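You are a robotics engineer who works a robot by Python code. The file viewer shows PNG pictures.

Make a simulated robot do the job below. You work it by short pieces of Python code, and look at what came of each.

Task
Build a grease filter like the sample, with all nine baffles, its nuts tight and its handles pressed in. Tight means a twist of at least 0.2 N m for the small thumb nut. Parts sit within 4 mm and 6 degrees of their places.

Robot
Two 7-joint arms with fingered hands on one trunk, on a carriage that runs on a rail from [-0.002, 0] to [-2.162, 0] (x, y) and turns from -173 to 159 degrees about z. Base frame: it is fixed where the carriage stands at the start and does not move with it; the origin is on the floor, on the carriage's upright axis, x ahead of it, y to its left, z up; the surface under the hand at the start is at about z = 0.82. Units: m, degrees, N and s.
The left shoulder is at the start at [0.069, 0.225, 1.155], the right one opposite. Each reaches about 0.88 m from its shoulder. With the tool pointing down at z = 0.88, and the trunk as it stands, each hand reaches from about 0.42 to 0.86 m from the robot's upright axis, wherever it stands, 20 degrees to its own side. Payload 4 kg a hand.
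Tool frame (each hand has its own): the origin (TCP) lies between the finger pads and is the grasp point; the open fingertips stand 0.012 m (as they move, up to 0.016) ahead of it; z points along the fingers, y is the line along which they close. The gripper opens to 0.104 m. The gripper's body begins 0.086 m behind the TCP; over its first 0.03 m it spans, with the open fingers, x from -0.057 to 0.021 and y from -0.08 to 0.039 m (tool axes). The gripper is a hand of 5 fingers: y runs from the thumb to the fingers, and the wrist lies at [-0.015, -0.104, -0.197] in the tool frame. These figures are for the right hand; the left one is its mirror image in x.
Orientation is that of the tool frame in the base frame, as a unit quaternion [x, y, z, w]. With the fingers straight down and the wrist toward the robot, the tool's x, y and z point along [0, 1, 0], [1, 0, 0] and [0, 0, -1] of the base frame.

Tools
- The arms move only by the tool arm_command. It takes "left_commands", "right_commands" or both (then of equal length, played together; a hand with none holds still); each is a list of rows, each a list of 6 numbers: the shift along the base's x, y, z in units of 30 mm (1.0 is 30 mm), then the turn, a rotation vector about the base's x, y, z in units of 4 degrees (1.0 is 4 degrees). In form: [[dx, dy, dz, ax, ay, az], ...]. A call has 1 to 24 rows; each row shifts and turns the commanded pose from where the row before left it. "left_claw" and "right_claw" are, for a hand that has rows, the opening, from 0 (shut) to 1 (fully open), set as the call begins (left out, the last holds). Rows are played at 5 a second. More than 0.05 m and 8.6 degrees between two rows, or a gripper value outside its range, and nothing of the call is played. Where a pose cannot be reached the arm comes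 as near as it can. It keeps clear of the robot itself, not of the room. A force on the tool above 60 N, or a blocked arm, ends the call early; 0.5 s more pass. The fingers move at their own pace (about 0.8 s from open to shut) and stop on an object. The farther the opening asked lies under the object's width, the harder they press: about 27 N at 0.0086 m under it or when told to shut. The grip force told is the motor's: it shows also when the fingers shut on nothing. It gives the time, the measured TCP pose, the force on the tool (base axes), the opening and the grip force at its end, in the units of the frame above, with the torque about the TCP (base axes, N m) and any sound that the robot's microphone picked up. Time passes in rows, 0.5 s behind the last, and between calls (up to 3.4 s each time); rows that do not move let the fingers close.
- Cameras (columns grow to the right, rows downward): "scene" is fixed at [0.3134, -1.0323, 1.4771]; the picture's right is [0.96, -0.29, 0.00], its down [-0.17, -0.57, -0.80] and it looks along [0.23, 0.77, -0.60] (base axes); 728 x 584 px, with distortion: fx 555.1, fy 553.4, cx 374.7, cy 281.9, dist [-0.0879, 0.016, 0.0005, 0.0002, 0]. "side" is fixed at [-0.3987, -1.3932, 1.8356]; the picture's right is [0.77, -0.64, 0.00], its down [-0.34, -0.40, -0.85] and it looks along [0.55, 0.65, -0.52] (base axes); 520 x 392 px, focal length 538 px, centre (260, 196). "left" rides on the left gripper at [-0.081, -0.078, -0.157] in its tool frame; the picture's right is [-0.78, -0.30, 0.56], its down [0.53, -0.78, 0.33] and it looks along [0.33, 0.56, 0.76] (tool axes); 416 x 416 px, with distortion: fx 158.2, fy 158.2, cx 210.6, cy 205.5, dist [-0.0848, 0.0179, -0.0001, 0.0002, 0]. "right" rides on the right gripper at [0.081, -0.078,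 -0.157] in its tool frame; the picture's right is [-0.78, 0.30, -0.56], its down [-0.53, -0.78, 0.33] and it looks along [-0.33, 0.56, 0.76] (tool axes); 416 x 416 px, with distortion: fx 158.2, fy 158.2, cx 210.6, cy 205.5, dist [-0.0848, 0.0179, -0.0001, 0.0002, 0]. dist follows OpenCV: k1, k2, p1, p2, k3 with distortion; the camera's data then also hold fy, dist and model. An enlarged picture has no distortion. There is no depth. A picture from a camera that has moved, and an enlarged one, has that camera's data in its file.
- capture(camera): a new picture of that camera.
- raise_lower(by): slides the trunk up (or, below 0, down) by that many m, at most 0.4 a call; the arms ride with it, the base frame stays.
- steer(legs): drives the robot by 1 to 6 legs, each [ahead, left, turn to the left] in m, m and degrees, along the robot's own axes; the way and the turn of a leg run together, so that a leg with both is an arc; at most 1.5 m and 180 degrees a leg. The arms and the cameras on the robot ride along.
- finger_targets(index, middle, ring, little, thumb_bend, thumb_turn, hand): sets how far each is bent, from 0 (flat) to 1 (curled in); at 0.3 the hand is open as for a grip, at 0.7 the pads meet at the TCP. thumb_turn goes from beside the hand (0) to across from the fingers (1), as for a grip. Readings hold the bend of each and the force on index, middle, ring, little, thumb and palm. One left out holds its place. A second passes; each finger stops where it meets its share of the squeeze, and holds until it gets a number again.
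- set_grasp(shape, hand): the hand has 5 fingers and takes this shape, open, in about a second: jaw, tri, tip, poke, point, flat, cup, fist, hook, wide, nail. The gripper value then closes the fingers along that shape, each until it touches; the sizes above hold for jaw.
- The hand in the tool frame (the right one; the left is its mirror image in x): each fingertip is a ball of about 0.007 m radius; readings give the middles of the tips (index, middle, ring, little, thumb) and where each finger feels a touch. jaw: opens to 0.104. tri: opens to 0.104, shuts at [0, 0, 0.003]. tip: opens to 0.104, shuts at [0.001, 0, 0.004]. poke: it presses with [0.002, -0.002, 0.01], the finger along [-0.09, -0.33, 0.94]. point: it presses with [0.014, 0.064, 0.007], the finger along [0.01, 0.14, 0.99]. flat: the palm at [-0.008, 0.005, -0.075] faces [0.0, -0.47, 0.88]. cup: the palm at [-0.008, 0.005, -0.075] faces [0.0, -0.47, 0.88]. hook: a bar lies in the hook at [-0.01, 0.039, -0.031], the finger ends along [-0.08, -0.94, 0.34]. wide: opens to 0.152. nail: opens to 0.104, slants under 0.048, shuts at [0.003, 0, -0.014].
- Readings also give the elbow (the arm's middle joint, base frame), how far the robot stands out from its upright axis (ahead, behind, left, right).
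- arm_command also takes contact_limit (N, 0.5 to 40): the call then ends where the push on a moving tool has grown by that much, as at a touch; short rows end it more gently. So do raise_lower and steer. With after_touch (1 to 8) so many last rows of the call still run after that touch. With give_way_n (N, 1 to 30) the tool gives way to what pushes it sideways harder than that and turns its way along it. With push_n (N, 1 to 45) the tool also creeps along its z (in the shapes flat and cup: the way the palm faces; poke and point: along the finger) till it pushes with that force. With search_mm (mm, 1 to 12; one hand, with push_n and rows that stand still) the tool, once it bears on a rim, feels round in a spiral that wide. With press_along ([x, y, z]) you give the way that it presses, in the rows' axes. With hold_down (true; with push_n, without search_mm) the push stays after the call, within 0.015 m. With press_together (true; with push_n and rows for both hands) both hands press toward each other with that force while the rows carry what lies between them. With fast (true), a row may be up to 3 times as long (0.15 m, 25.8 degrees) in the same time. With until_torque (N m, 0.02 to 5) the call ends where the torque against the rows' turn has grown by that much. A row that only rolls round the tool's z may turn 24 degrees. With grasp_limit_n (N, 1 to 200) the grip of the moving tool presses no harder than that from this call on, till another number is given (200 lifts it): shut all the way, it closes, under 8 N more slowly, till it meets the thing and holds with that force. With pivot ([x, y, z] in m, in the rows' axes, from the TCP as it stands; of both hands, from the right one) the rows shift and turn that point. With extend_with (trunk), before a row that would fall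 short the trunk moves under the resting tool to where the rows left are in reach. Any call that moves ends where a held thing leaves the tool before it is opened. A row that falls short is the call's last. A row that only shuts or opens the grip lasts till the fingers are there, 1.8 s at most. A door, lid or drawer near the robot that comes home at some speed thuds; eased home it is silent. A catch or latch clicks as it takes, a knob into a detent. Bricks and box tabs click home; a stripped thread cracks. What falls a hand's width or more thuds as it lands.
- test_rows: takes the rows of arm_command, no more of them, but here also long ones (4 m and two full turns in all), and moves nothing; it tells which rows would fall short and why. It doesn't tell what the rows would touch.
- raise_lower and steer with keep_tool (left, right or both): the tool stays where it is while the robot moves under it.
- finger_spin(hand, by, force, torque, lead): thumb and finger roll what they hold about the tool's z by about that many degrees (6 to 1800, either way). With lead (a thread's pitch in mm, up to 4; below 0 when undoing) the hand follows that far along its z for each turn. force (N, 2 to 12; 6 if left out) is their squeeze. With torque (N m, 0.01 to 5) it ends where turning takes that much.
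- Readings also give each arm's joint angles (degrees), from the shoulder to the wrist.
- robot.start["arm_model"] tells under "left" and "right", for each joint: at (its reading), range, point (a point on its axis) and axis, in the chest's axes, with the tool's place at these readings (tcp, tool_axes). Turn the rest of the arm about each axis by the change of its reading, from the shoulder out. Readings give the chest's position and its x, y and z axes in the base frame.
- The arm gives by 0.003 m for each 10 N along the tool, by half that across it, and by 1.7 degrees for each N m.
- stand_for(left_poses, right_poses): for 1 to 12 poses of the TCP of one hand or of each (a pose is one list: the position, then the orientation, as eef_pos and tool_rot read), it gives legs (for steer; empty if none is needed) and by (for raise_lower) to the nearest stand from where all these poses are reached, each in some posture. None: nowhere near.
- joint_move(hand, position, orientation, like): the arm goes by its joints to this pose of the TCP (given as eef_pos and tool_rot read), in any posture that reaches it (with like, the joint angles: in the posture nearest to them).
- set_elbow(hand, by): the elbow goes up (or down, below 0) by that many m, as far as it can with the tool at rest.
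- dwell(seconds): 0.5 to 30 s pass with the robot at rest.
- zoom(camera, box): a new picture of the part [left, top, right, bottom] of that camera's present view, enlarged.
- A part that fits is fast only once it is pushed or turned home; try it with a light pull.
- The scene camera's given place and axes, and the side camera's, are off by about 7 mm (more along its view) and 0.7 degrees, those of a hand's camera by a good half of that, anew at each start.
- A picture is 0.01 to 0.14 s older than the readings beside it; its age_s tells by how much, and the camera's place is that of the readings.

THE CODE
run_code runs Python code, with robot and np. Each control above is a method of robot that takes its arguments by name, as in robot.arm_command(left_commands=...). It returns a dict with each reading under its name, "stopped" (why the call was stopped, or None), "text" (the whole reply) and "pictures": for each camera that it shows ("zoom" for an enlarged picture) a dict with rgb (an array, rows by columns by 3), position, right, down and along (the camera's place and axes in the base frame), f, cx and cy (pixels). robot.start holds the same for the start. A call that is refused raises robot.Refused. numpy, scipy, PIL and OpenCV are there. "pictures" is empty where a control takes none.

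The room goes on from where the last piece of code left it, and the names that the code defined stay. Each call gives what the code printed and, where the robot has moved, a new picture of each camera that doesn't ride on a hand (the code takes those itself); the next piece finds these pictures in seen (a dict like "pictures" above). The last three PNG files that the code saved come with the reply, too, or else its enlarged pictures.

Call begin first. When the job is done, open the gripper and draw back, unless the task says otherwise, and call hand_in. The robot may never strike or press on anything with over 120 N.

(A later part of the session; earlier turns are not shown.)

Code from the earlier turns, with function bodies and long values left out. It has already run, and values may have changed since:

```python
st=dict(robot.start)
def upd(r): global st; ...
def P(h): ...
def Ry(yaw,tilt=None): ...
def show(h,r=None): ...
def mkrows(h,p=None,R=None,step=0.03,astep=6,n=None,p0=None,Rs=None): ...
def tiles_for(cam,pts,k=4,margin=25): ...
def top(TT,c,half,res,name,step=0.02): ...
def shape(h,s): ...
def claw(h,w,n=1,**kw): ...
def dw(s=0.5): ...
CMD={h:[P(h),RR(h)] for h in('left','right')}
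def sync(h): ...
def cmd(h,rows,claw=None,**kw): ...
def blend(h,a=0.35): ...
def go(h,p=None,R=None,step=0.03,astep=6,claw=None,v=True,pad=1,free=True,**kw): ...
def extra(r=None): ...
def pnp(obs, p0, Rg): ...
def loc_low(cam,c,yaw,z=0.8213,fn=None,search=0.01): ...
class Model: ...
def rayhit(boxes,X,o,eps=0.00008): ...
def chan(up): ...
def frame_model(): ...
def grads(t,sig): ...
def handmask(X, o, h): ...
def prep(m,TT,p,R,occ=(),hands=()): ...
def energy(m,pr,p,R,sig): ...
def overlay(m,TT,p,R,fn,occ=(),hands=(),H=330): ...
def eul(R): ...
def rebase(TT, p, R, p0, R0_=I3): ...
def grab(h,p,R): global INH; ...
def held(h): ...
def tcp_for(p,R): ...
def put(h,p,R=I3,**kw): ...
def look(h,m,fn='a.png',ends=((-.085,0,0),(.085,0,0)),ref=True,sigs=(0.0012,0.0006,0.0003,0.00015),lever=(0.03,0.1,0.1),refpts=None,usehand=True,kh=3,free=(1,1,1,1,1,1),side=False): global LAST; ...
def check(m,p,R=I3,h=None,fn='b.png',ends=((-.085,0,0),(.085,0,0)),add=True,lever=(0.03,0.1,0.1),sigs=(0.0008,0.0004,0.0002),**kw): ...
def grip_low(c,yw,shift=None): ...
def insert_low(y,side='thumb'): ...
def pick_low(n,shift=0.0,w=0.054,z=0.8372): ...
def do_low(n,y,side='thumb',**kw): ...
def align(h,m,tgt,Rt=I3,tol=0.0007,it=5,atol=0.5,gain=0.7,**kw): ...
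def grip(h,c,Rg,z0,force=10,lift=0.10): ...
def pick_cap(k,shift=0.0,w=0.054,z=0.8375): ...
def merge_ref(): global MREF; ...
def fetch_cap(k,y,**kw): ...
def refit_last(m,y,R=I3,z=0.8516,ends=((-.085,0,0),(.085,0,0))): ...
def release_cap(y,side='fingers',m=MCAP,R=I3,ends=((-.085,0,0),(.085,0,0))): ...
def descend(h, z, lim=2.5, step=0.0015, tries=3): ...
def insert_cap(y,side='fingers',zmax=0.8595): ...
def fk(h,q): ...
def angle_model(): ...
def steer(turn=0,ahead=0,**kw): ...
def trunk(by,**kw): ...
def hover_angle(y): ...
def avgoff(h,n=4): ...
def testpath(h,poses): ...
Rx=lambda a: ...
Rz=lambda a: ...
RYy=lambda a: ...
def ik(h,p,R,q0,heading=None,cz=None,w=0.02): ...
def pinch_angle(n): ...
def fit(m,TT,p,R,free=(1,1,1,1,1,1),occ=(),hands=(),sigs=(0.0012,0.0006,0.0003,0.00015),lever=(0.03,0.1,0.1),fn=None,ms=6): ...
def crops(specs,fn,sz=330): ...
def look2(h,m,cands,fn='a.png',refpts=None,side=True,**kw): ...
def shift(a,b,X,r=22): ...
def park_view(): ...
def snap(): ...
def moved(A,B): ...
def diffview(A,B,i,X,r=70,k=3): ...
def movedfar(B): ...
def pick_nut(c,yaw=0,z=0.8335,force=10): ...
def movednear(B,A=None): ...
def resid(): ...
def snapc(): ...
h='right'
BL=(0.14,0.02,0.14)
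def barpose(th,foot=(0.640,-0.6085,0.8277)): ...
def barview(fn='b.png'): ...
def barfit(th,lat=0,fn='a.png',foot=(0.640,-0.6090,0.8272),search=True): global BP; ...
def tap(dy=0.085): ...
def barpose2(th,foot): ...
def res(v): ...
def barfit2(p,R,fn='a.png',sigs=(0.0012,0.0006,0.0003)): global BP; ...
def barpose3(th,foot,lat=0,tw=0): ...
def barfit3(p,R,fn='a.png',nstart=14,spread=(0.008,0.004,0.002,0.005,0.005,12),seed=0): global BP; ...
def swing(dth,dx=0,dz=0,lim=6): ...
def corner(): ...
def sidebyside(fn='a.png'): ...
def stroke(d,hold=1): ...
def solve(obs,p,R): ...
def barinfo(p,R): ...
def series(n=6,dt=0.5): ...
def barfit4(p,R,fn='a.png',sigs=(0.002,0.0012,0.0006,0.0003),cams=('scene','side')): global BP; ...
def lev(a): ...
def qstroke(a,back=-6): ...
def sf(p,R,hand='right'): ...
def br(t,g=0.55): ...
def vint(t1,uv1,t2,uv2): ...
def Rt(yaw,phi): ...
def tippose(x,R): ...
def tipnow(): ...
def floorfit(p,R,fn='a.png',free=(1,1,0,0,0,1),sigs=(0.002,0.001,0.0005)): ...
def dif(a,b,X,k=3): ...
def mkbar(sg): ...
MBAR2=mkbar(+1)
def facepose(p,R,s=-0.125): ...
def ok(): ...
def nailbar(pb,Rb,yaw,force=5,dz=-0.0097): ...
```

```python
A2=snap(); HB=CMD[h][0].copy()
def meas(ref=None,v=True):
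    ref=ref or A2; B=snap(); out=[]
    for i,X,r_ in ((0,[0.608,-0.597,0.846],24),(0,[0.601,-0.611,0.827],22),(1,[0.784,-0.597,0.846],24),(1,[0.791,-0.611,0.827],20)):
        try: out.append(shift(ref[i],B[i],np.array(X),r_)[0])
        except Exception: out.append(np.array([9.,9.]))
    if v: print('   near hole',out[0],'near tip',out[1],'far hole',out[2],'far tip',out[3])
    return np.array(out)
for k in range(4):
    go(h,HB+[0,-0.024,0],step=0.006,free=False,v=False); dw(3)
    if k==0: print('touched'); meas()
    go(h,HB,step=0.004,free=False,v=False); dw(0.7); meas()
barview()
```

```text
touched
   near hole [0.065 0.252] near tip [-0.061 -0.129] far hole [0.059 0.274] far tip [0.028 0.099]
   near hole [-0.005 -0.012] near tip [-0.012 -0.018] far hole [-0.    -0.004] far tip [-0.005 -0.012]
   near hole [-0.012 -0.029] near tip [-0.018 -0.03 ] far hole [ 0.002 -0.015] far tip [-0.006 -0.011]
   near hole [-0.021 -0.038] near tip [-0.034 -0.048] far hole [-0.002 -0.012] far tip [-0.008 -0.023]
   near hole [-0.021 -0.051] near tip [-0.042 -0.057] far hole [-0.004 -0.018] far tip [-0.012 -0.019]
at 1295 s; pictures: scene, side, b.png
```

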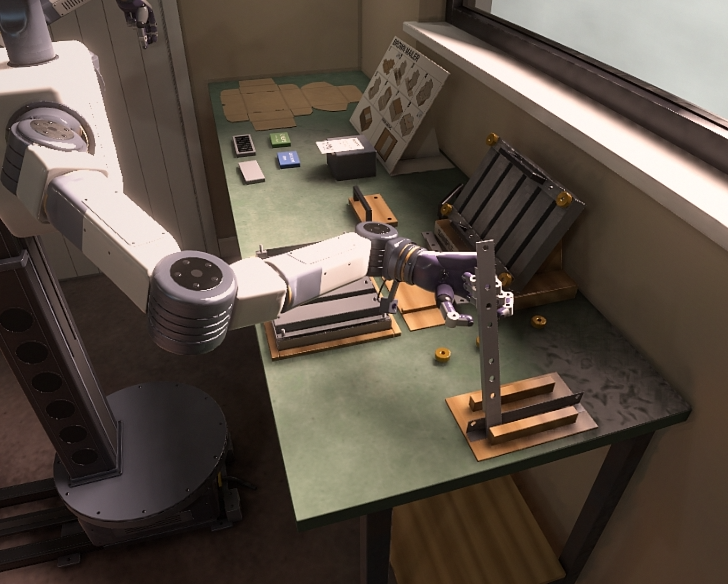

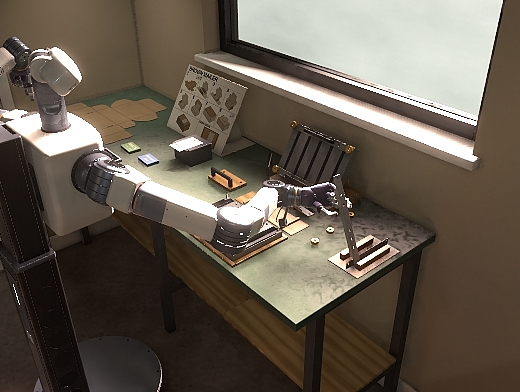

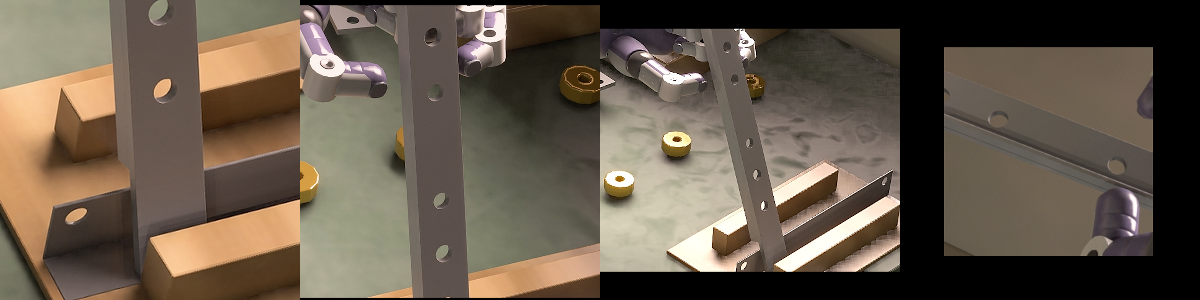

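```python
A3=snap()
for k in range(2): dw(2); meas(A3)
go(h,HB+[0,0.04,0.06],step=0.015,v=False)
go(h,[0.52,-0.42,1.12],Rx(-60)*Ry(0),v=False)
go(h,[0.50,-0.42,1.12],RYy(-30)*Ry(-30),v=False); print(st['right_elbow'],st['right_joint angles'])
shape(h,'tri')
p,R=barpose3(22.5,(0.6386,-0.6075,0.8256)); BP=(p,R)
pp,Rr=facepose(p,R)
testpath(h,[(pp+[-0.09,0,0],Rr),(pp,Rr)]+[facepose(*barpose3(th,ft)) for th,ft in ((0,(0.638,-0.603,0.828)),(-33,(0.636,-0.597,0.829)),(-42,(0.636,-0.592,0.831)))])
go(h,pp+[-0.09,0,0.0],Rr,claw=0.04/0.104,astep=5); print(st['right_elbow'],st['right_joint angles']); meas(A3)
```

```text
near hole [ 0.004 -0.005] near tip [0.005 0.002] far hole [-0.001  0.001] far tip [0.009 0.   ]
   near hole [ 0.002 -0.002] near tip [ 0.001 -0.006] far hole [-0.  0.] far tip [0.005 0.001]
[0.0563, -0.5583, 1.1881] [63.5, 100.3, -47.0, 133.1, 48.5, -65.8, 82.2]
right hand would fall short: row 4, 5, 6, 7, 8, 9, 10, 11, 12, 13, 14, 15, 16, 17, 18, 19, 20 (row 4: joint 3, 7 at its end (1 is at the shoulder); short by 0.011 m and 7.0 degrees; another posture of the arm reaches the last pose; with extend_with the robot looks for a place from which the rows are in reach)
!! right hand out of reach, approached as far as the arm can: row 14 (row 14: joint 3, 7 at its end (1 is at the shoulder); short by 0.008 m and 5.0 degrees)
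right t 1310.4 p [ 0.5413 -0.4992  1.0805] ypr [-49.5 -84.2  14.8] F [0.6, 0.5, -0.4] T [0.01, -0.01, 0.01] w 0.0405 gf 0.0 ff [0.0, 0.0, 0.0, 0.1, 0.0, 0.0] stop None
[0.0546, -0.5588, 1.1039] [129.5, 102.0, -147.0, 124.5, -33.3, -65.2, 172.6]
   near hole [-0.022  0.028] near tip [0.023 0.027] far hole [-0.002  0.005] far tip [ 0.002 -0.001]
at 1310 s; pictures: scene, side, 2732_zoom.png, 2739_zoom.png, 2740_zoom.png
```

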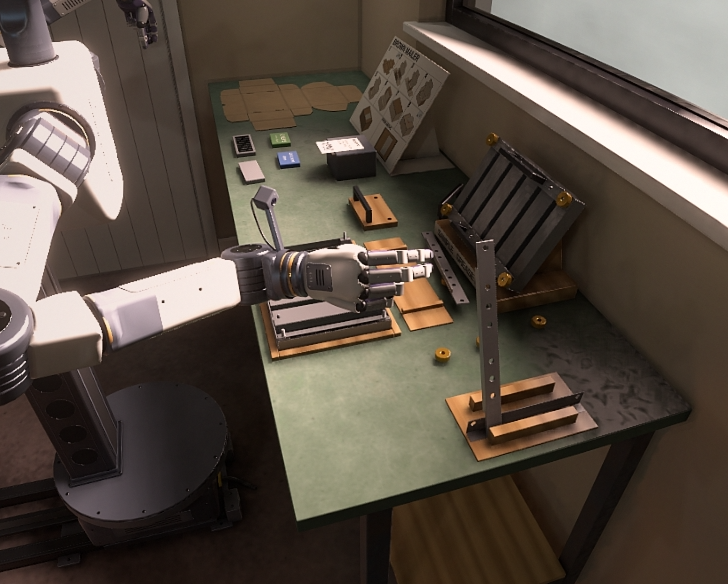

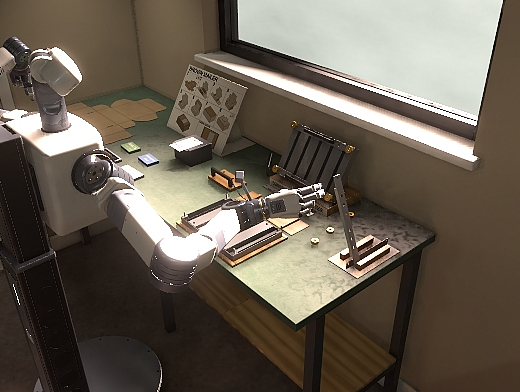

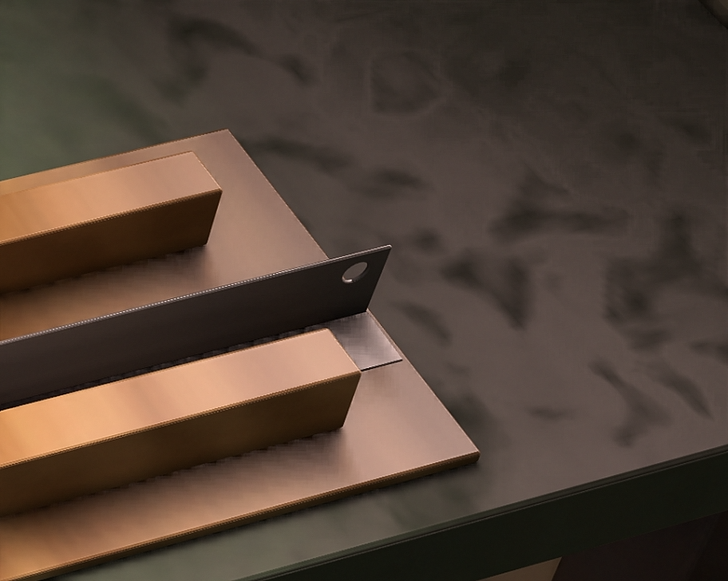

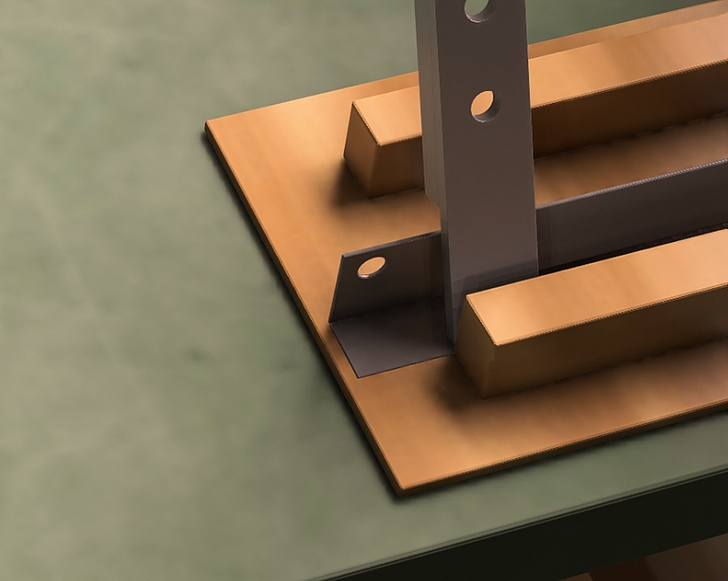

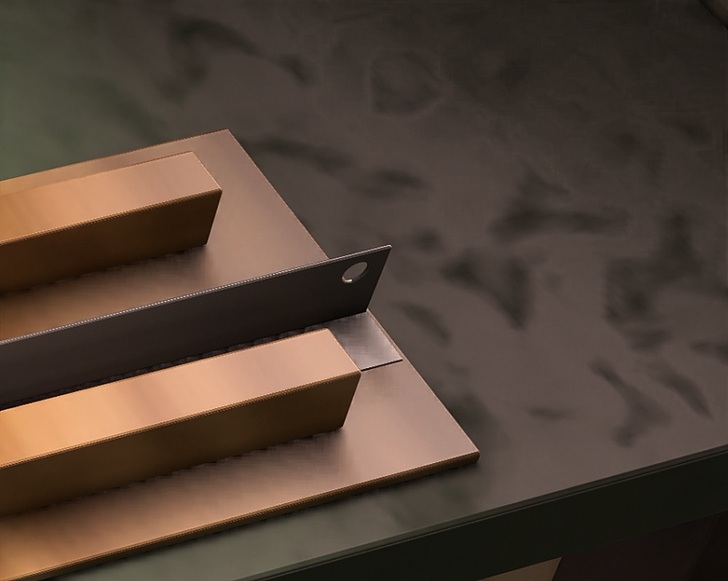

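```python
sync(h); trunk(0.26)
pS=np.array([0.53,-0.52,1.33]); RS=facepose(*barpose3(5,(0.638,-0.603,0.828)))[1]
qn,e,el=ik('right',pS,RS,np.array([25,20,25,110,19,-26,45.])); print(qn,e,el)
try:
    r=upd(robot.joint_move(hand=h,position=list(map(float,pS)),orientation=list(map(float,RS.as_quat())),like=list(map(float,qn)))); sync(h); show(h); print(st['right_joint angles'],st['right_elbow'])
except robot.Refused as ex: print('refused',ex)
trunk(-0.14); print(st['right_elbow'])
testpath(h,[(pp+[-0.07,0,0],Rr),(pp,Rr)]+[facepose(*barpose3(th,ft)) for th,ft in ((0,(0.638,-0.603,0.828)),(-33,(0.636,-0.597,0.829)),(-42,(0.636,-0.592,0.831)))])
```

```text
[-0.001, -0.0007, 1.4131] None
[]
[ 20.  -4.  48. 125.  10. -46.  62.] 0.0 [ 0.205 -0.21   1.098]
refused it found no way there; nothing moved
[-0.0013, 0.001, 1.2774] None
[]
[0.0554, -0.5576, 1.2251]
right hand would fall short: row 1, 2, 3, 4, 5, 6, 7, 8 (row 1: joint 3, 7 at its end (1 is at the shoulder); short by 0.031 m and 2.0 degrees; another posture of the arm reaches the last pose; with extend_with the robot looks for a place from which the rows are in reach)
at 1316 s; pictures: scene, side
```

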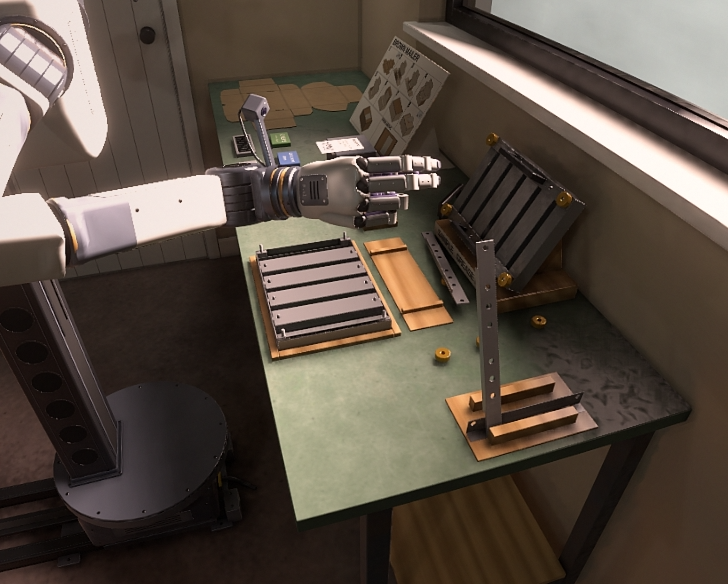

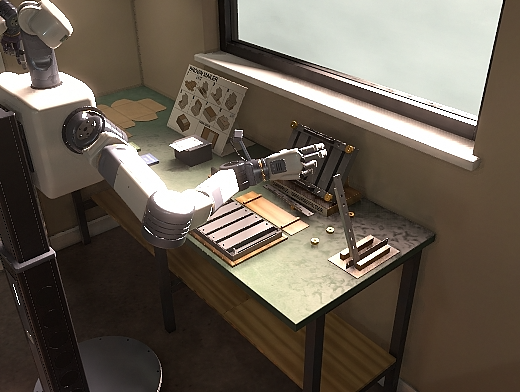

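```python
trunk(0.14)
def jm(p,R,like):
    qn,e,el=ik(h,np.array(p),R,np.array(like,float)); print('ik',qn,e,el)
    if e>1: return False
    try:
        r=upd(robot.joint_move(hand=h,position=list(map(float,p)),orientation=list(map(float,R.as_quat())),like=list(map(float,qn)))); sync(h); show(h); print(st['right_joint angles'],st['right_elbow']); return True
    except robot.Refused as ex: print('refused',ex); return False
pM=np.array([0.58,-0.55,1.35]); RM=RYy(-45)*Ry(-40)
go(h,pM,RM); print(st['right_joint angles'],st['right_elbow'])
for like in ([40,50,0,100,50,-50,40],[0,65,20,100,40,-50,80],[-40,75,35,110,30,-50,100]):
    if jm(pM,RM,like): break
testpath(h,[(pS+[0.03,0,0],RS)])
```

```text
[-0.0013, 0.0, 1.4131] None
[]
right t 1320.2 p [ 0.5807 -0.5483  1.3515] ypr [-39.8 -45.1  -0.2] F [-0.1, -0.2, 0.0] T [0.0, -0.02, -0.02] w 0.0405 gf 0.1 ff [0.0, 0.1, 0.0, 0.1, 0.1, 0.0] stop None
[110.3, 98.1, -105.2, 111.6, 25.8, -43.8, 94.0] [0.066, -0.566, 1.3994]
ik [ 13.  46.  29. 111.  27. -65.  44.] 0.0 [ 0.156 -0.472  1.195]
right t 1323.3 p [ 0.5806 -0.5511  1.3499] ypr [-40.3 -45.1  -0.3] F [-0.5, 0.5, 0.6] T [-0.03, -0.02, -0.01] w 0.0405 gf 0.0 ff [0.1, 0.0, 0.0, 0.0, 0.0, 0.0] stop None
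[34.8, 103.2, -41.6, 111.5, 18.0, -37.9, 116.0] [0.0644, -0.5597, 1.4749]
right hand would fall short: row 21 (row 21: joint 3, 7 at its end (1 is at the shoulder); short by 0.003 m and 3.0 degrees; another posture of the arm reaches the last pose; with extend_with the robot looks for a place from which the rows are in reach)
at 1323 s; pictures: scene, side
```

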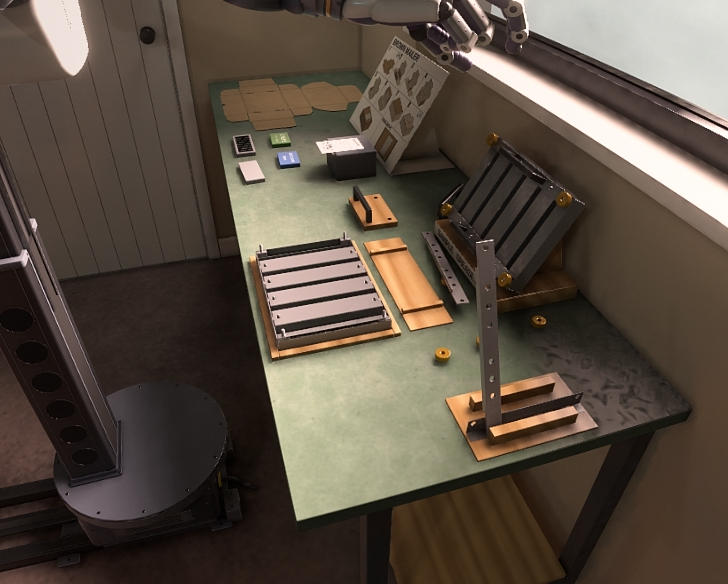

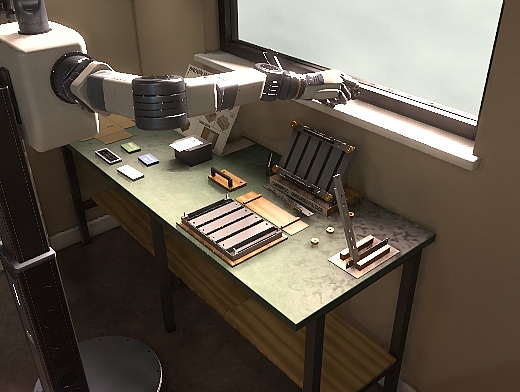

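```python
for i in range(3):
    try: r=upd(robot.set_elbow(hand=h,by=-0.15)); sync(h); print(st['right_joint angles'],st['right_elbow'])
    except robot.Refused as ex: print(ex); break
    if st['right_elbow'][2]<1.24: break
testpath(h,[(pS+[0.03,0,0],RS)])
```

```text
[159.6, 106.4, -144.9, 111.5, 28.1, -49.3, 78.6] [0.0764, -0.5508, 1.3296]
[162.5, 107.8, -146.7, 111.5, 28.0, -49.9, 76.8] [0.0807, -0.5492, 1.3201]
[162.5, 107.8, -146.7, 111.5, 28.0, -49.9, 76.9] [0.0807, -0.5492, 1.3201]
every row is in reach
at 1328 s; pictures: scene, side
```

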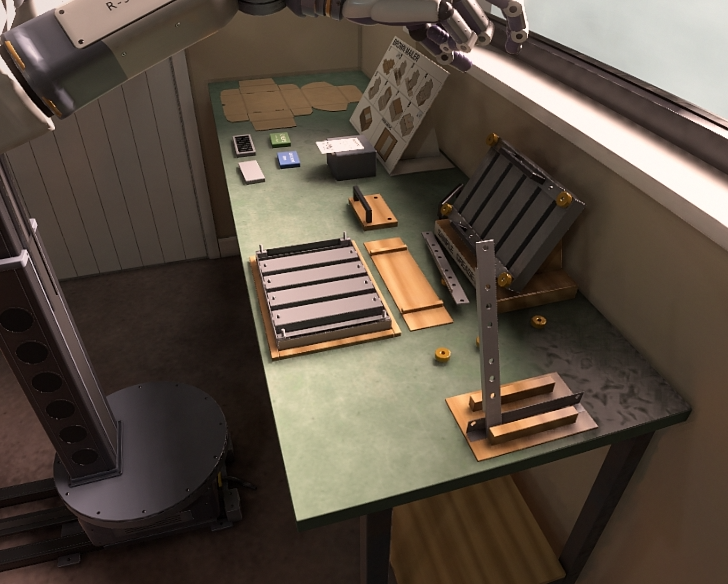

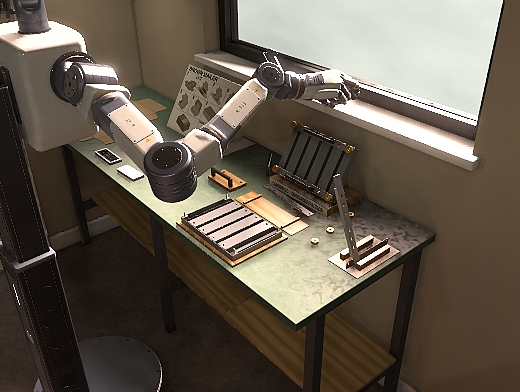

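```python
r=upd(robot.set_elbow(hand=h,by=0.08)); sync(h); print(st['right_joint angles'],st['right_elbow'])
pM=np.array([0.62,-0.33,1.36]); RM=RYy(-30)*Ry(-10)
jm(pM,RM,[50,40,0,100,50,-70,30])
if st['right_joint angles'][1]<88:
    r=upd(robot.set_elbow(hand=h,by=-0.2)); sync(h); print(st['right_joint angles'],st['right_elbow'])
testpath(h,[(pS+[0.03,0,0],RS)])
```

```text
[116.9, 98.8, -112.4, 111.5, 24.3, -43.4, 94.6] [0.0633, -0.5613, 1.3952]
ik [ 39.  46.  -8. 118.  28. -83.  36.] 0.0 [ 0.252 -0.459  1.247]
right t 1332.1 p [ 0.6214 -0.3309  1.3589] ypr [ -9.8 -30.2   0.3] F [0.0, 0.3, 0.1] T [0.01, 0.03, -0.01] w 0.0405 gf 0.2 ff [0.0, 0.0, 0.0, 0.1, 0.0, 0.0] stop None
[74.2, 73.2, -59.7, 118.4, 38.8, -64.6, 64.1] [0.2, -0.5394, 1.3936]
[38.8, 28.9, 4.3, 118.4, 19.7, -90.6, 19.0] [0.285, -0.3803, 1.1978]
every row is in reach
at 1334 s; pictures: scene, side
```

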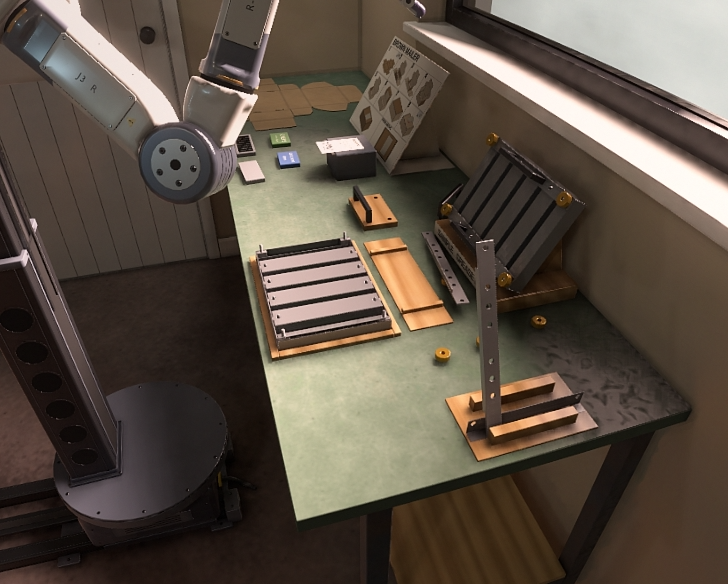

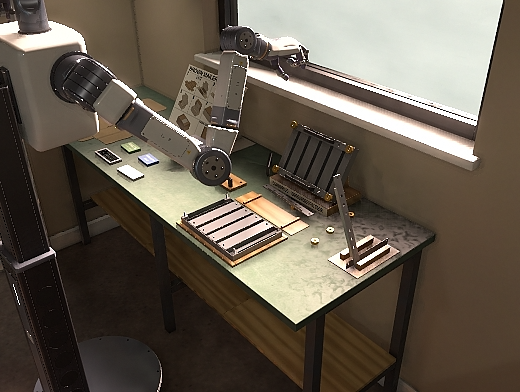

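```python
go(h,pS+[0.03,0,-0.03],RS); print(st['right_joint angles'],st['right_elbow'])
trunk(-0.14)
testpath(h,[(pp+[-0.06,0,0],Rr),(pp,Rr)]+[facepose(*barpose3(th,ft)) for th,ft in ((0,(0.638,-0.603,0.828)),(-33,(0.636,-0.597,0.829)),(-42,(0.636,-0.592,0.831)))])
go(h,pp+[-0.06,0,0],Rr,step=0.02,astep=4); print(st['right_joint angles'],st['right_elbow']); dw()
E=[BP[0]+BP[1].apply(e) for e in ((-.13,0,0),(-.07,0,0),(.06,0,0),(.12,0,0))]
TT=tiles_for('scene',E,k=4,margin=50)+tiles_for('side',E,k=4,margin=50)+tiles_for(h,E[:2],k=2.5,margin=40)
p,R,q=fit(MBAR2,TT,*BP,hands=[h],lever=BL,fn='a.png',sigs=(0.0012,0.0006,0.0003)); barinfo(p,R); BP=(p,R)
```

```text
right t 1337.9 p [ 0.5596 -0.519   1.3006] ypr [-48.9 -89.5  36.2] F [0.2, 0.0, -0.5] T [0.01, -0.04, 0.0] w 0.0405 gf 0.1 ff [0.0, 0.0, 0.0, 0.0, 0.0, 0.0] stop None
[9.3, 7.1, 36.2, 118.8, -3.6, -37.9, 88.8] [0.1518, -0.2743, 1.0858]
[-0.0037, -0.0007, 1.2755] None
[]
every row is in reach
right t 1341.5 p [ 0.5757 -0.5047  1.0732] ypr [ 135.1  -89.7 -157.7] F [-0.3, -0.3, 0.1] T [0.01, 0.0, -0.02] w 0.0405 gf 0.1 ff [0.0, 0.1, 0.0, 0.0, 0.1, 0.0] stop None
[4.4, 1.4, 35.9, 103.9, -12.8, -4.6, 82.7] [0.1192, -0.2405, 0.9392]
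bar lean 22.56 lateral -0.08 twist -0.1 foot [ 0.6379 -0.6076  0.8257] mid [ 0.6378 -0.5527  0.9577]
tips in bar frame [array([-0.1345,  0.0581, -0.0265]), array([-0.1165,  0.0577, -0.0271]), array([-0.1007,  0.1167,  0.0068]), array([-0.0883,  0.124 ,  0.008 ]), array([-0.1242,  0.0595,  0.0278])]
at 1342 s; pictures: scene, side, a.png
```

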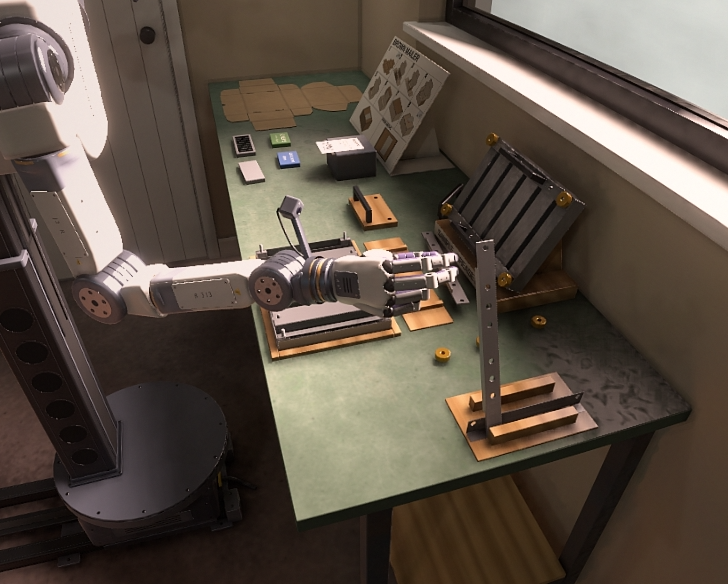

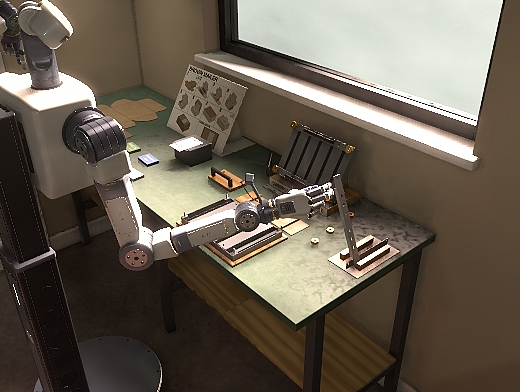

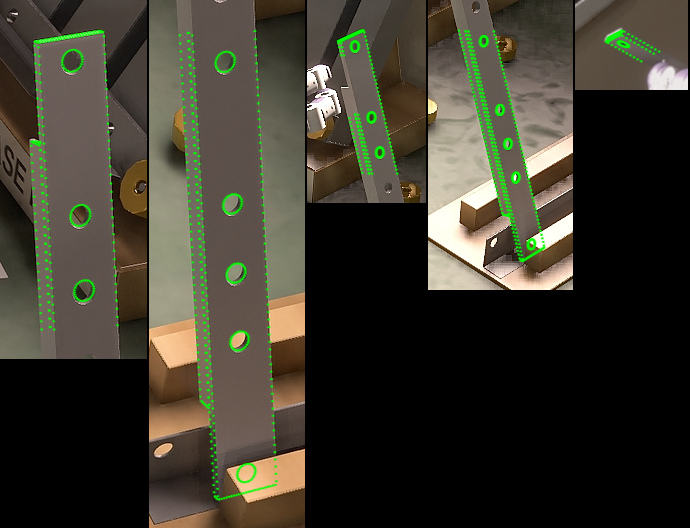

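```python
p,R=BP; pp,Rr=facepose(p,R,s=-0.124); o=avgoff(h,2)
go(h,pp+R.apply([0,-0.001,0])-o,Rr,step=0.01,free=False,claw=0.026/0.104); dw(); barinfo(p,R)
claw(h,0.0,5,grasp_limit_n=15); show(h); print(st[h+'_fingertips'])
def barfit5(p,R,fn='a.png',sigs=(0.0012,0.0006,0.0003)):
    global BP
    E=[p+R.apply(e) for e in ((-.09,0,0),(-.03,0,0),(.06,0,0),(.12,0,0))]
    TT=tiles_for('scene',E,k=4,margin=50)+tiles_for('side',E,k=4,margin=50)
    p,R,q=fit(MBAR2,TT,p,R,hands=[h],lever=BL,fn=fn,sigs=sigs); print('q',round(q,2),end=' '); barinfo(p,R); BP=(p,R); return p,R
p,R=barfit5(p,R); grab(h,p,R)
crops([('scene',P(h),0.04),('side',P(h),0.04),(h,P(h),0.04)],'b.png')
```

```text
[[ 0.0004 -0.0001 -0.0001]
 [-0.0016 -0.0003  0.    ]]
right t 1346.3 p [ 0.6361 -0.5057  1.0718] ypr [ 135.   -89.7 -157.6] F [0.6, -0.3, 1.0] T [0.01, 0.0, -0.01] w 0.0275 gf 0.1 ff [0.1, 0.1, 0.0, 0.0, 0.0, 0.0] stop None
bar lean 22.56 lateral -0.08 twist -0.1 foot [ 0.6379 -0.6076  0.8257] mid [ 0.6378 -0.5527  0.9577]
tips in bar frame [array([-0.1323, -0.0022, -0.0202]), array([-0.1145, -0.0023, -0.0212]), array([-0.0992,  0.0567,  0.0069]), array([-0.0872,  0.063 ,  0.0076]), array([-0.1237, -0.0002,  0.0214])]
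right t 1349.1 p [ 0.6364 -0.5055  1.073 ] ypr [ 123.1  -89.6 -169.5] F [0.6, 0.9, 0.6] T [0.05, -0.04, -0.01] w 0.0004 gf 15.2 ff [7.9, 5.0, 0.0, 0.0, 12.5, 0.0] stop None
[[0.0092, 0.0045, 0.0037], [-0.0085, 0.0054, 0.0034], [-0.0248, -0.0063, -0.0631], [-0.0355, -0.0071, -0.0692], [0.0, -0.0091, 0.0017]]
q 0.69 bar lean 23.38 lateral 0.0 twist -0.1 foot [ 0.638  -0.6076  0.8253] mid [ 0.638  -0.5508  0.9566]
tips in bar frame [array([-0.134 , -0.0021, -0.0092]), array([-0.1163, -0.0019, -0.0099]), array([-0.0997,  0.0645,  0.0021]), array([-0.089 ,  0.0705,  0.0031]), array([-0.125 , -0.0001,  0.0045])]
at 1349 s; pictures: scene, side, a.png, b.png
```

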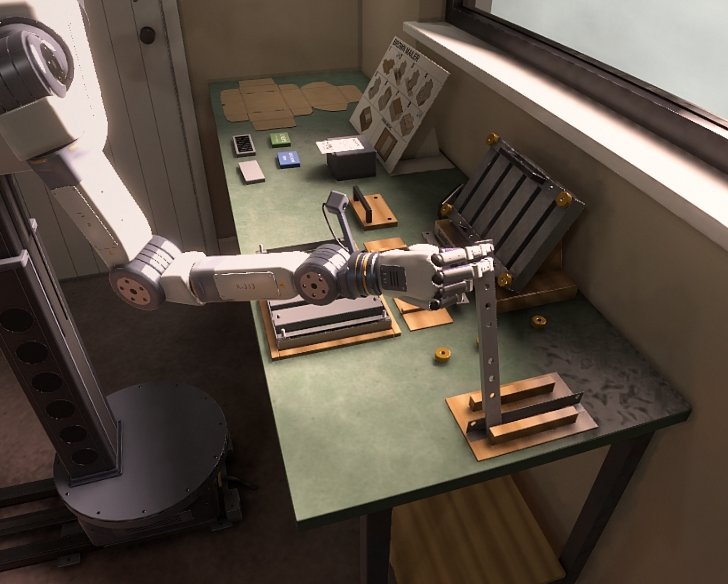

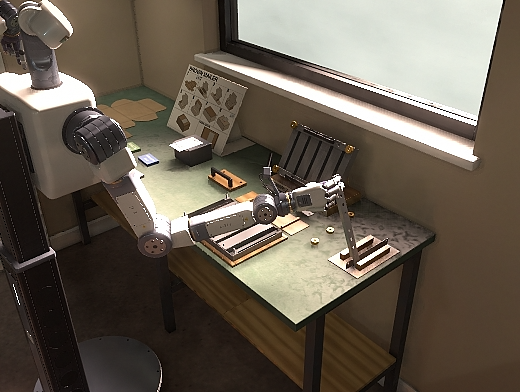

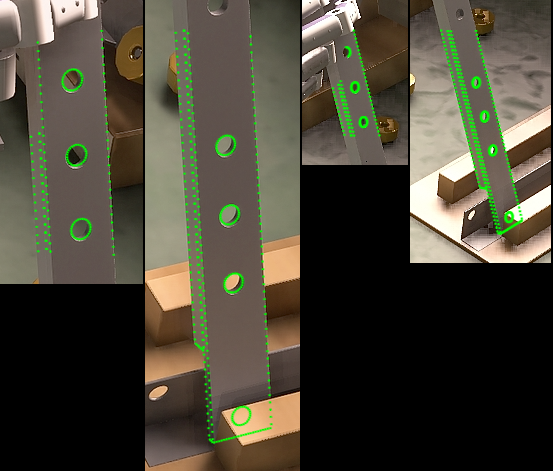

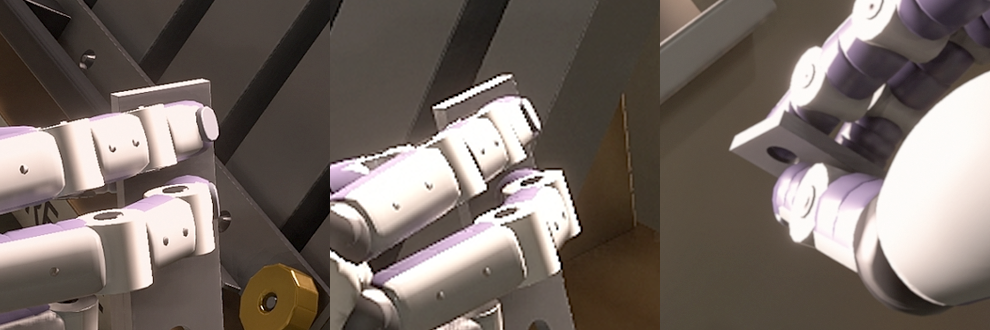

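```python
def ok():
    ff=st['right_finger forces']; good=ff[4]>5 and ff[0]+ff[1]>2 and not st['stopped']
    if not good: print('GRIP?',ff,st['stopped'])
    return good
put(h,*barpose3(14,(0.638,-0.6058,0.8278)),step=0.008,astep=2,free=False,v=False)
if ok(): put(h,*barpose3(3,(0.637,-0.6035,0.8285)),step=0.01,astep=2.5,free=False); dw(1)
p,R=barfit5(*held(h)); grab(h,p,R); meas(A3); resid(); print(st[h+'_wrist_force'],st[h+'_wrist_torque'])
barview()
```

```text
right t 1352.3 p [ 0.6354 -0.5938  1.0959] ypr [-179.   -89.9  -91. ] F [0.5, -0.5, -0.1] T [-0.01, 0.0, 0.0] w 0.0003 gf 14.6 ff [7.9, 6.0, 0.0, 0.0, 12.4, 0.1] stop None
q 0.6 bar lean 2.92 lateral 3.07 twist 14.9 foot [ 0.6229 -0.6051  0.828 ] mid [ 0.6305 -0.5978  0.9706]
tips in bar frame [array([-0.1348,  0.0002, -0.0054]), array([-0.1171, -0.    , -0.0077]), array([-0.0967,  0.0623,  0.0199]), array([-0.085 ,  0.0665,  0.0219]), array([-0.1257, -0.0017,  0.0067])]
   near hole [-0.029  0.082] near tip [-0.018  0.061] far hole [0.016 0.008] far tip [0.005 0.005]
RESID near (array([-0.09 , -0.204]), 0.995) far (array([-0.029, -0.08 ]), 0.992)
[-0.4, -0.7, -1.3] [-0.01, -0.01, 0.0]
at 1353 s; pictures: scene, side, a.png, b.png
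```

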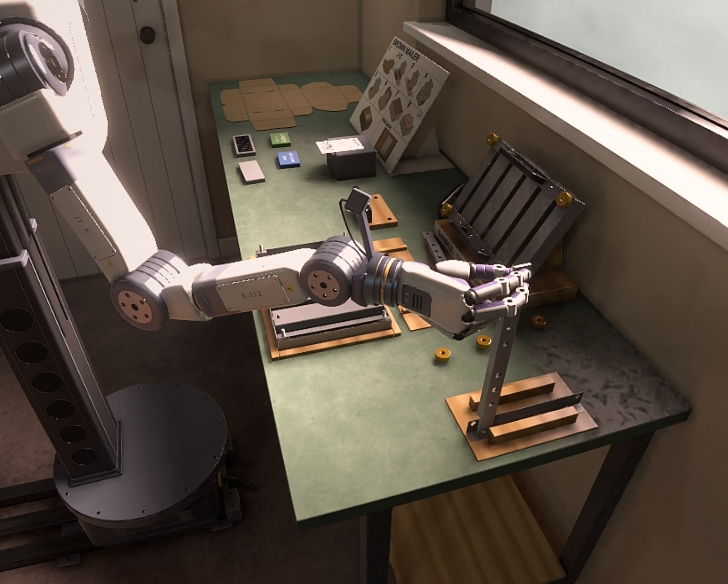

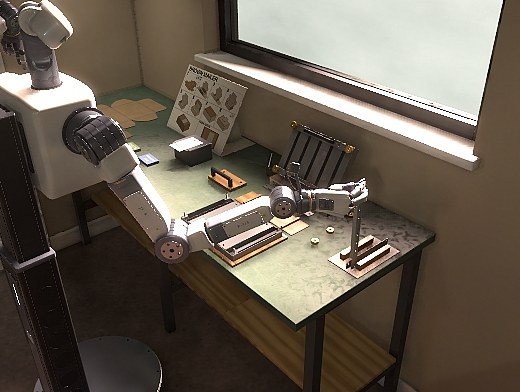

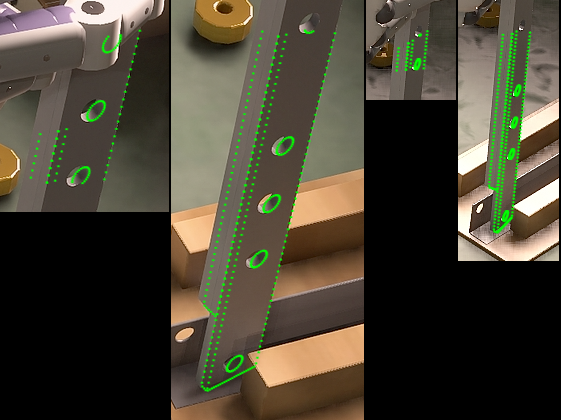

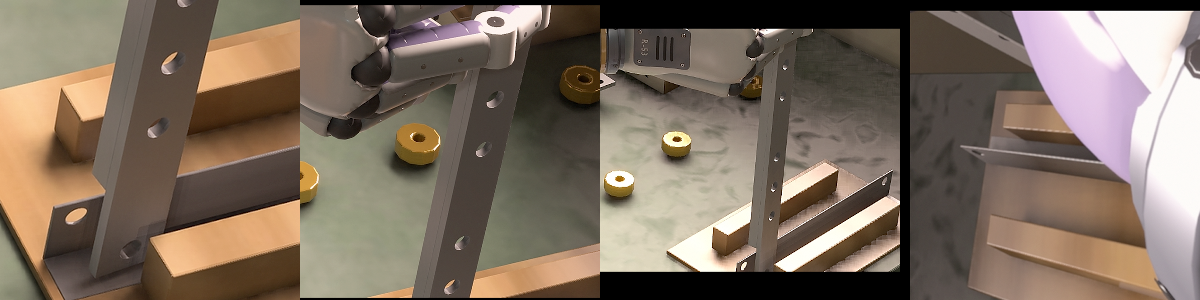

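```python
p,R=barfit3(*BP,nstart=5,spread=(0.003,0.002,0.001,0.002,0.002,6)); grab(h,p,R); print(st[h+'_fingertips'],INH[1].as_matrix().round(2))
put(h,*barpose3(2,(0.630,-0.6030,0.8295),1,5),step=0.004,astep=3,free=False,v=False)
put(h,*barpose3(0,(0.636,-0.6028,0.8295),0,0),step=0.004,astep=2,free=False); dw(2)
p,R=barfit3(*held(h),nstart=5,spread=(0.004,0.003,0.001,0.002,0.002,6)); grab(h,p,R); print(st[h+'_fingertips'],INH[1].as_matrix().round(2))
```

```text
bar lean 2.86 lateral 3.04 twist 6.8 foot [ 0.6223 -0.6041  0.8272] mid [ 0.6299 -0.5969  0.9698] 0.73
[[0.0092, 0.003, 0.0036], [-0.0085, 0.0054, 0.0034], [-0.0254, -0.0048, -0.0649], [-0.0369, -0.0054, -0.0701], [0.0, -0.0091, 0.0017]] [[-1.    0.06 -0.01]
 [ 0.01  0.12 -0.99]
 [-0.05 -0.99 -0.12]]
right t 1355.4 p [ 0.6332 -0.6065  1.0972] ypr [ 155.5  -82.3 -113.8] F [0.9, 0.2, -1.7] T [0.0, 0.05, -0.04] w 0.0005 gf 15.0 ff [8.9, 5.5, 0.1, 0.0, 12.6, 0.0] stop None
bar lean 0.12 lateral 0.84 twist -0.6 foot [ 0.6317 -0.6038  0.8287] mid [ 0.6338 -0.6035  0.9717] 0.72
[[0.0092, 0.003, 0.0036], [-0.0102, 0.0047, 0.003], [-0.0254, -0.0048, -0.0649], [-0.0369, -0.0054, -0.0701], [0.0, -0.0091, 0.0017]] [[-1.    0.07 -0.01]
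 [ 0.02  0.11 -0.99]
 [-0.07 -0.99 -0.11]]
at 1357 s; pictures: scene, side, a.png
```

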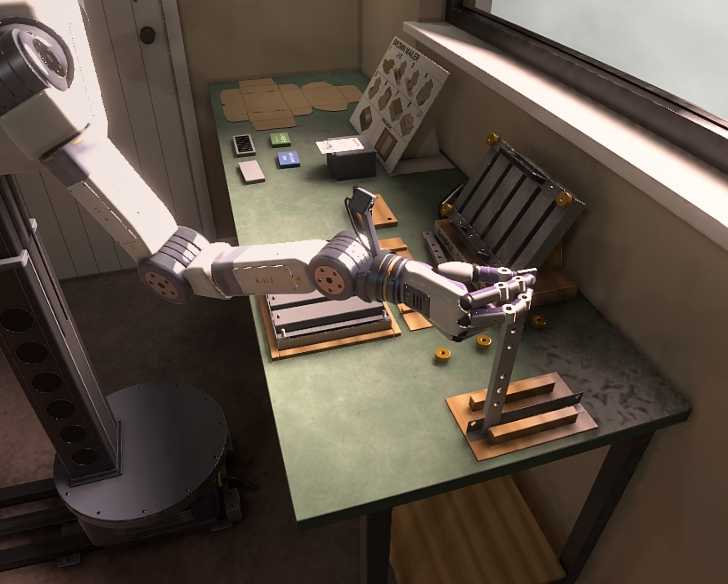

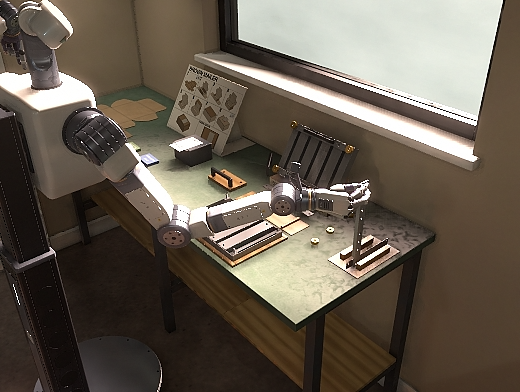

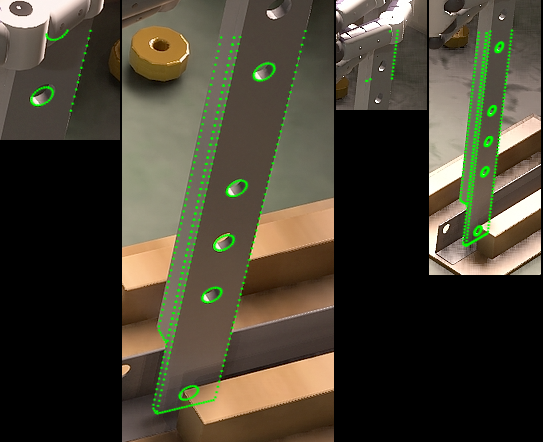

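```python
put(h,*barpose3(-12,(0.635,-0.6025,0.8285)),step=0.012,astep=2.5,free=False,v=False)
if ok(): put(h,*barpose3(-25,(0.635,-0.6005,0.8288)),step=0.012,astep=2.5,free=False); dw(1); print(st['right_elbow'],st['right_joint angles'])
p,R=barfit3(*held(h),nstart=5,spread=(0.004,0.002,0.001,0.002,0.002,3)); grab(h,p,R); resid(); sidebyside('b.png')
```

```text
right t 1360.6 p [ 0.632  -0.7176  1.0709] ypr [149.  -82.4 -95.1] F [-0.4, -0.5, -1.4] T [-0.02, -0.01, 0.0] w 0.0008 gf 15.1 ff [10.1, 6.2, 0.1, 0.0, 13.0, 0.0] stop None
[0.2514, -0.3565, 1.0156] [30.3, 22.1, 46.5, 73.3, 6.5, -35.1, 96.7]
bar lean -27.37 lateral -6.05 twist -2.9 foot [ 0.6464 -0.5958  0.828 ] mid [ 0.6314 -0.6612  0.9543] 0.66
RESID near (array([-0.09 , -0.171]), 0.995) far (array([-0.017, -0.079]), 0.988)
at 1362 s; pictures: scene, side, a.png, b.png
```

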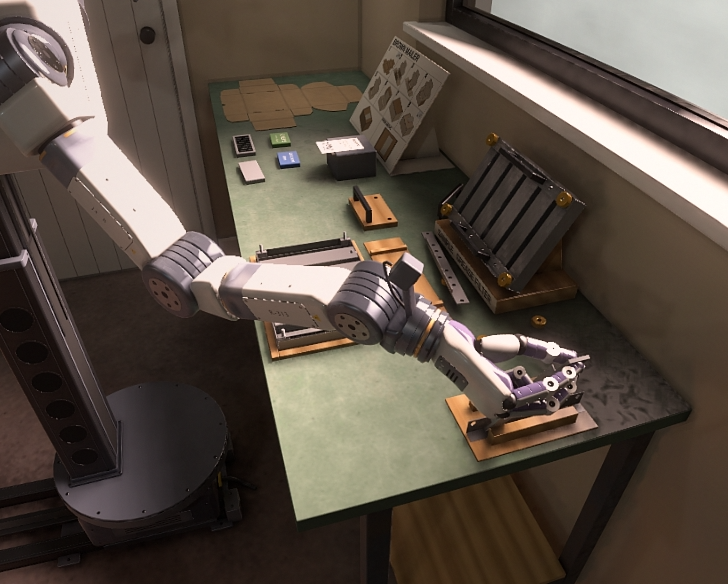

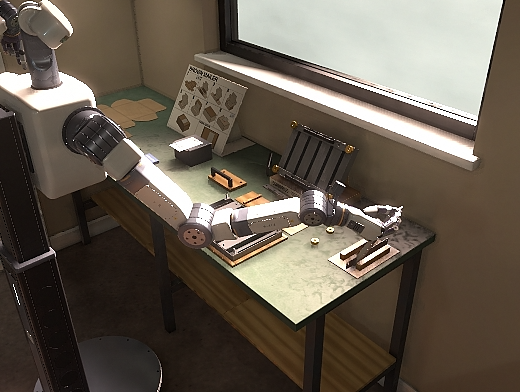

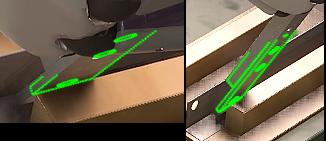

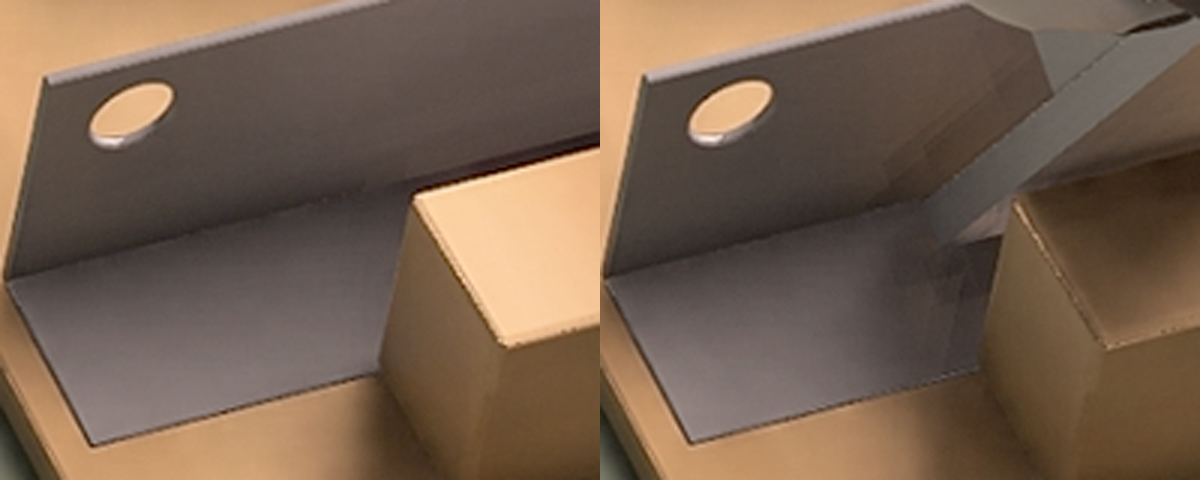

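```python
CT=[CMD[h][0].copy(),CMD[h][1]]; PIV=np.array([0.636,-0.6115,0.8465]); A4=snap()
def lev(a,dz=0): Q=Rx(a); return PIV+Q.apply(CT[0]-PIV)+Q.apply([0,-np.sin(np.radians(25))*dz,np.cos(np.radians(25))*dz]),Q*CT[1]
def qstroke(a,back=0,dz=0,wait=0.5):
    rows=mkrows(h,*lev(a,dz),step=0.048,astep=8.4,p0=CMD[h][0],Rs=CMD[h][1]); r=cmd(h,rows)
    F=np.array(st[h+'_wrist_force']); T=np.array(st[h+'_wrist_torque']); M=T+np.cross(P(h)-PIV,F); ff=st['right_finger forces']
    print('a',a,'F',F,'foot ~',(-M[0]/0.018).round(0),'by fingers',round((ff[4]-ff[0]-ff[1])*0.245/0.018),ff,r['stopped'])
    if r['stopped']: return 999,None
    go(h,*lev(back,dz),step=0.048,astep=8.4,free=False,v=False,pad=0); dw(wait)
    return -M[0]/0.018,meas(A4)
for a_ in (4,5.5,6.5,7.5,8.3):
    Ff,s=qstroke(a_)
    if Ff>35 or not ok() or np.abs(s).max()>0.25: break
sidebyside()
```

```text
a 4 F [ 1.2  0.7 -0.2] foot ~ 8.0 by fingers -46 [10.2, 6.2, 0.1, 0.0, 13.0, 0.1] None
   near hole [0.002 0.002] near tip [-0.006 -0.005] far hole [0.081 0.003] far tip [ 0.001 -0.001]
a 5.5 F [ 0.4  0.7 -0.2] foot ~ 6.0 by fingers -42 [10.2, 6.1, 0.0, 0.1, 13.2, 0.0] None
   near hole [0.002 0.002] near tip [-0.014 -0.007] far hole [0.069 0.006] far tip [-0.001  0.   ]
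a 6.5 F [-0.6  0.1 -0.4] foot ~ -1.0 by fingers -49 [9.7, 7.3, 0.0, 0.0, 13.4, 0.0] None
   near hole [ 0.007 -0.001] near tip [-0.008 -0.008] far hole [-0.004  0.002] far tip [ 0.004 -0.001]
a 7.5 F [-1.1  0.6 -1.2] foot ~ -2.0 by fingers -48 [9.0, 7.5, 0.0, 0.1, 13.0, 0.0] None
   near hole [ 0.009 -0.006] near tip [-0.01   0.003] far hole [0.007 0.003] far tip [-0.004  0.001]
a 8.3 F [-0.4 -0.3 -1.3] foot ~ -14.0 by fingers -52 [9.1, 7.6, 0.0, 0.0, 12.9, 0.1] None
   near hole [ 0.012 -0.005] near tip [-0.018  0.001] far hole [-0.001  0.003] far tip [-0.001 -0.   ]
at 1375 s; pictures: scene, side, a.png
```

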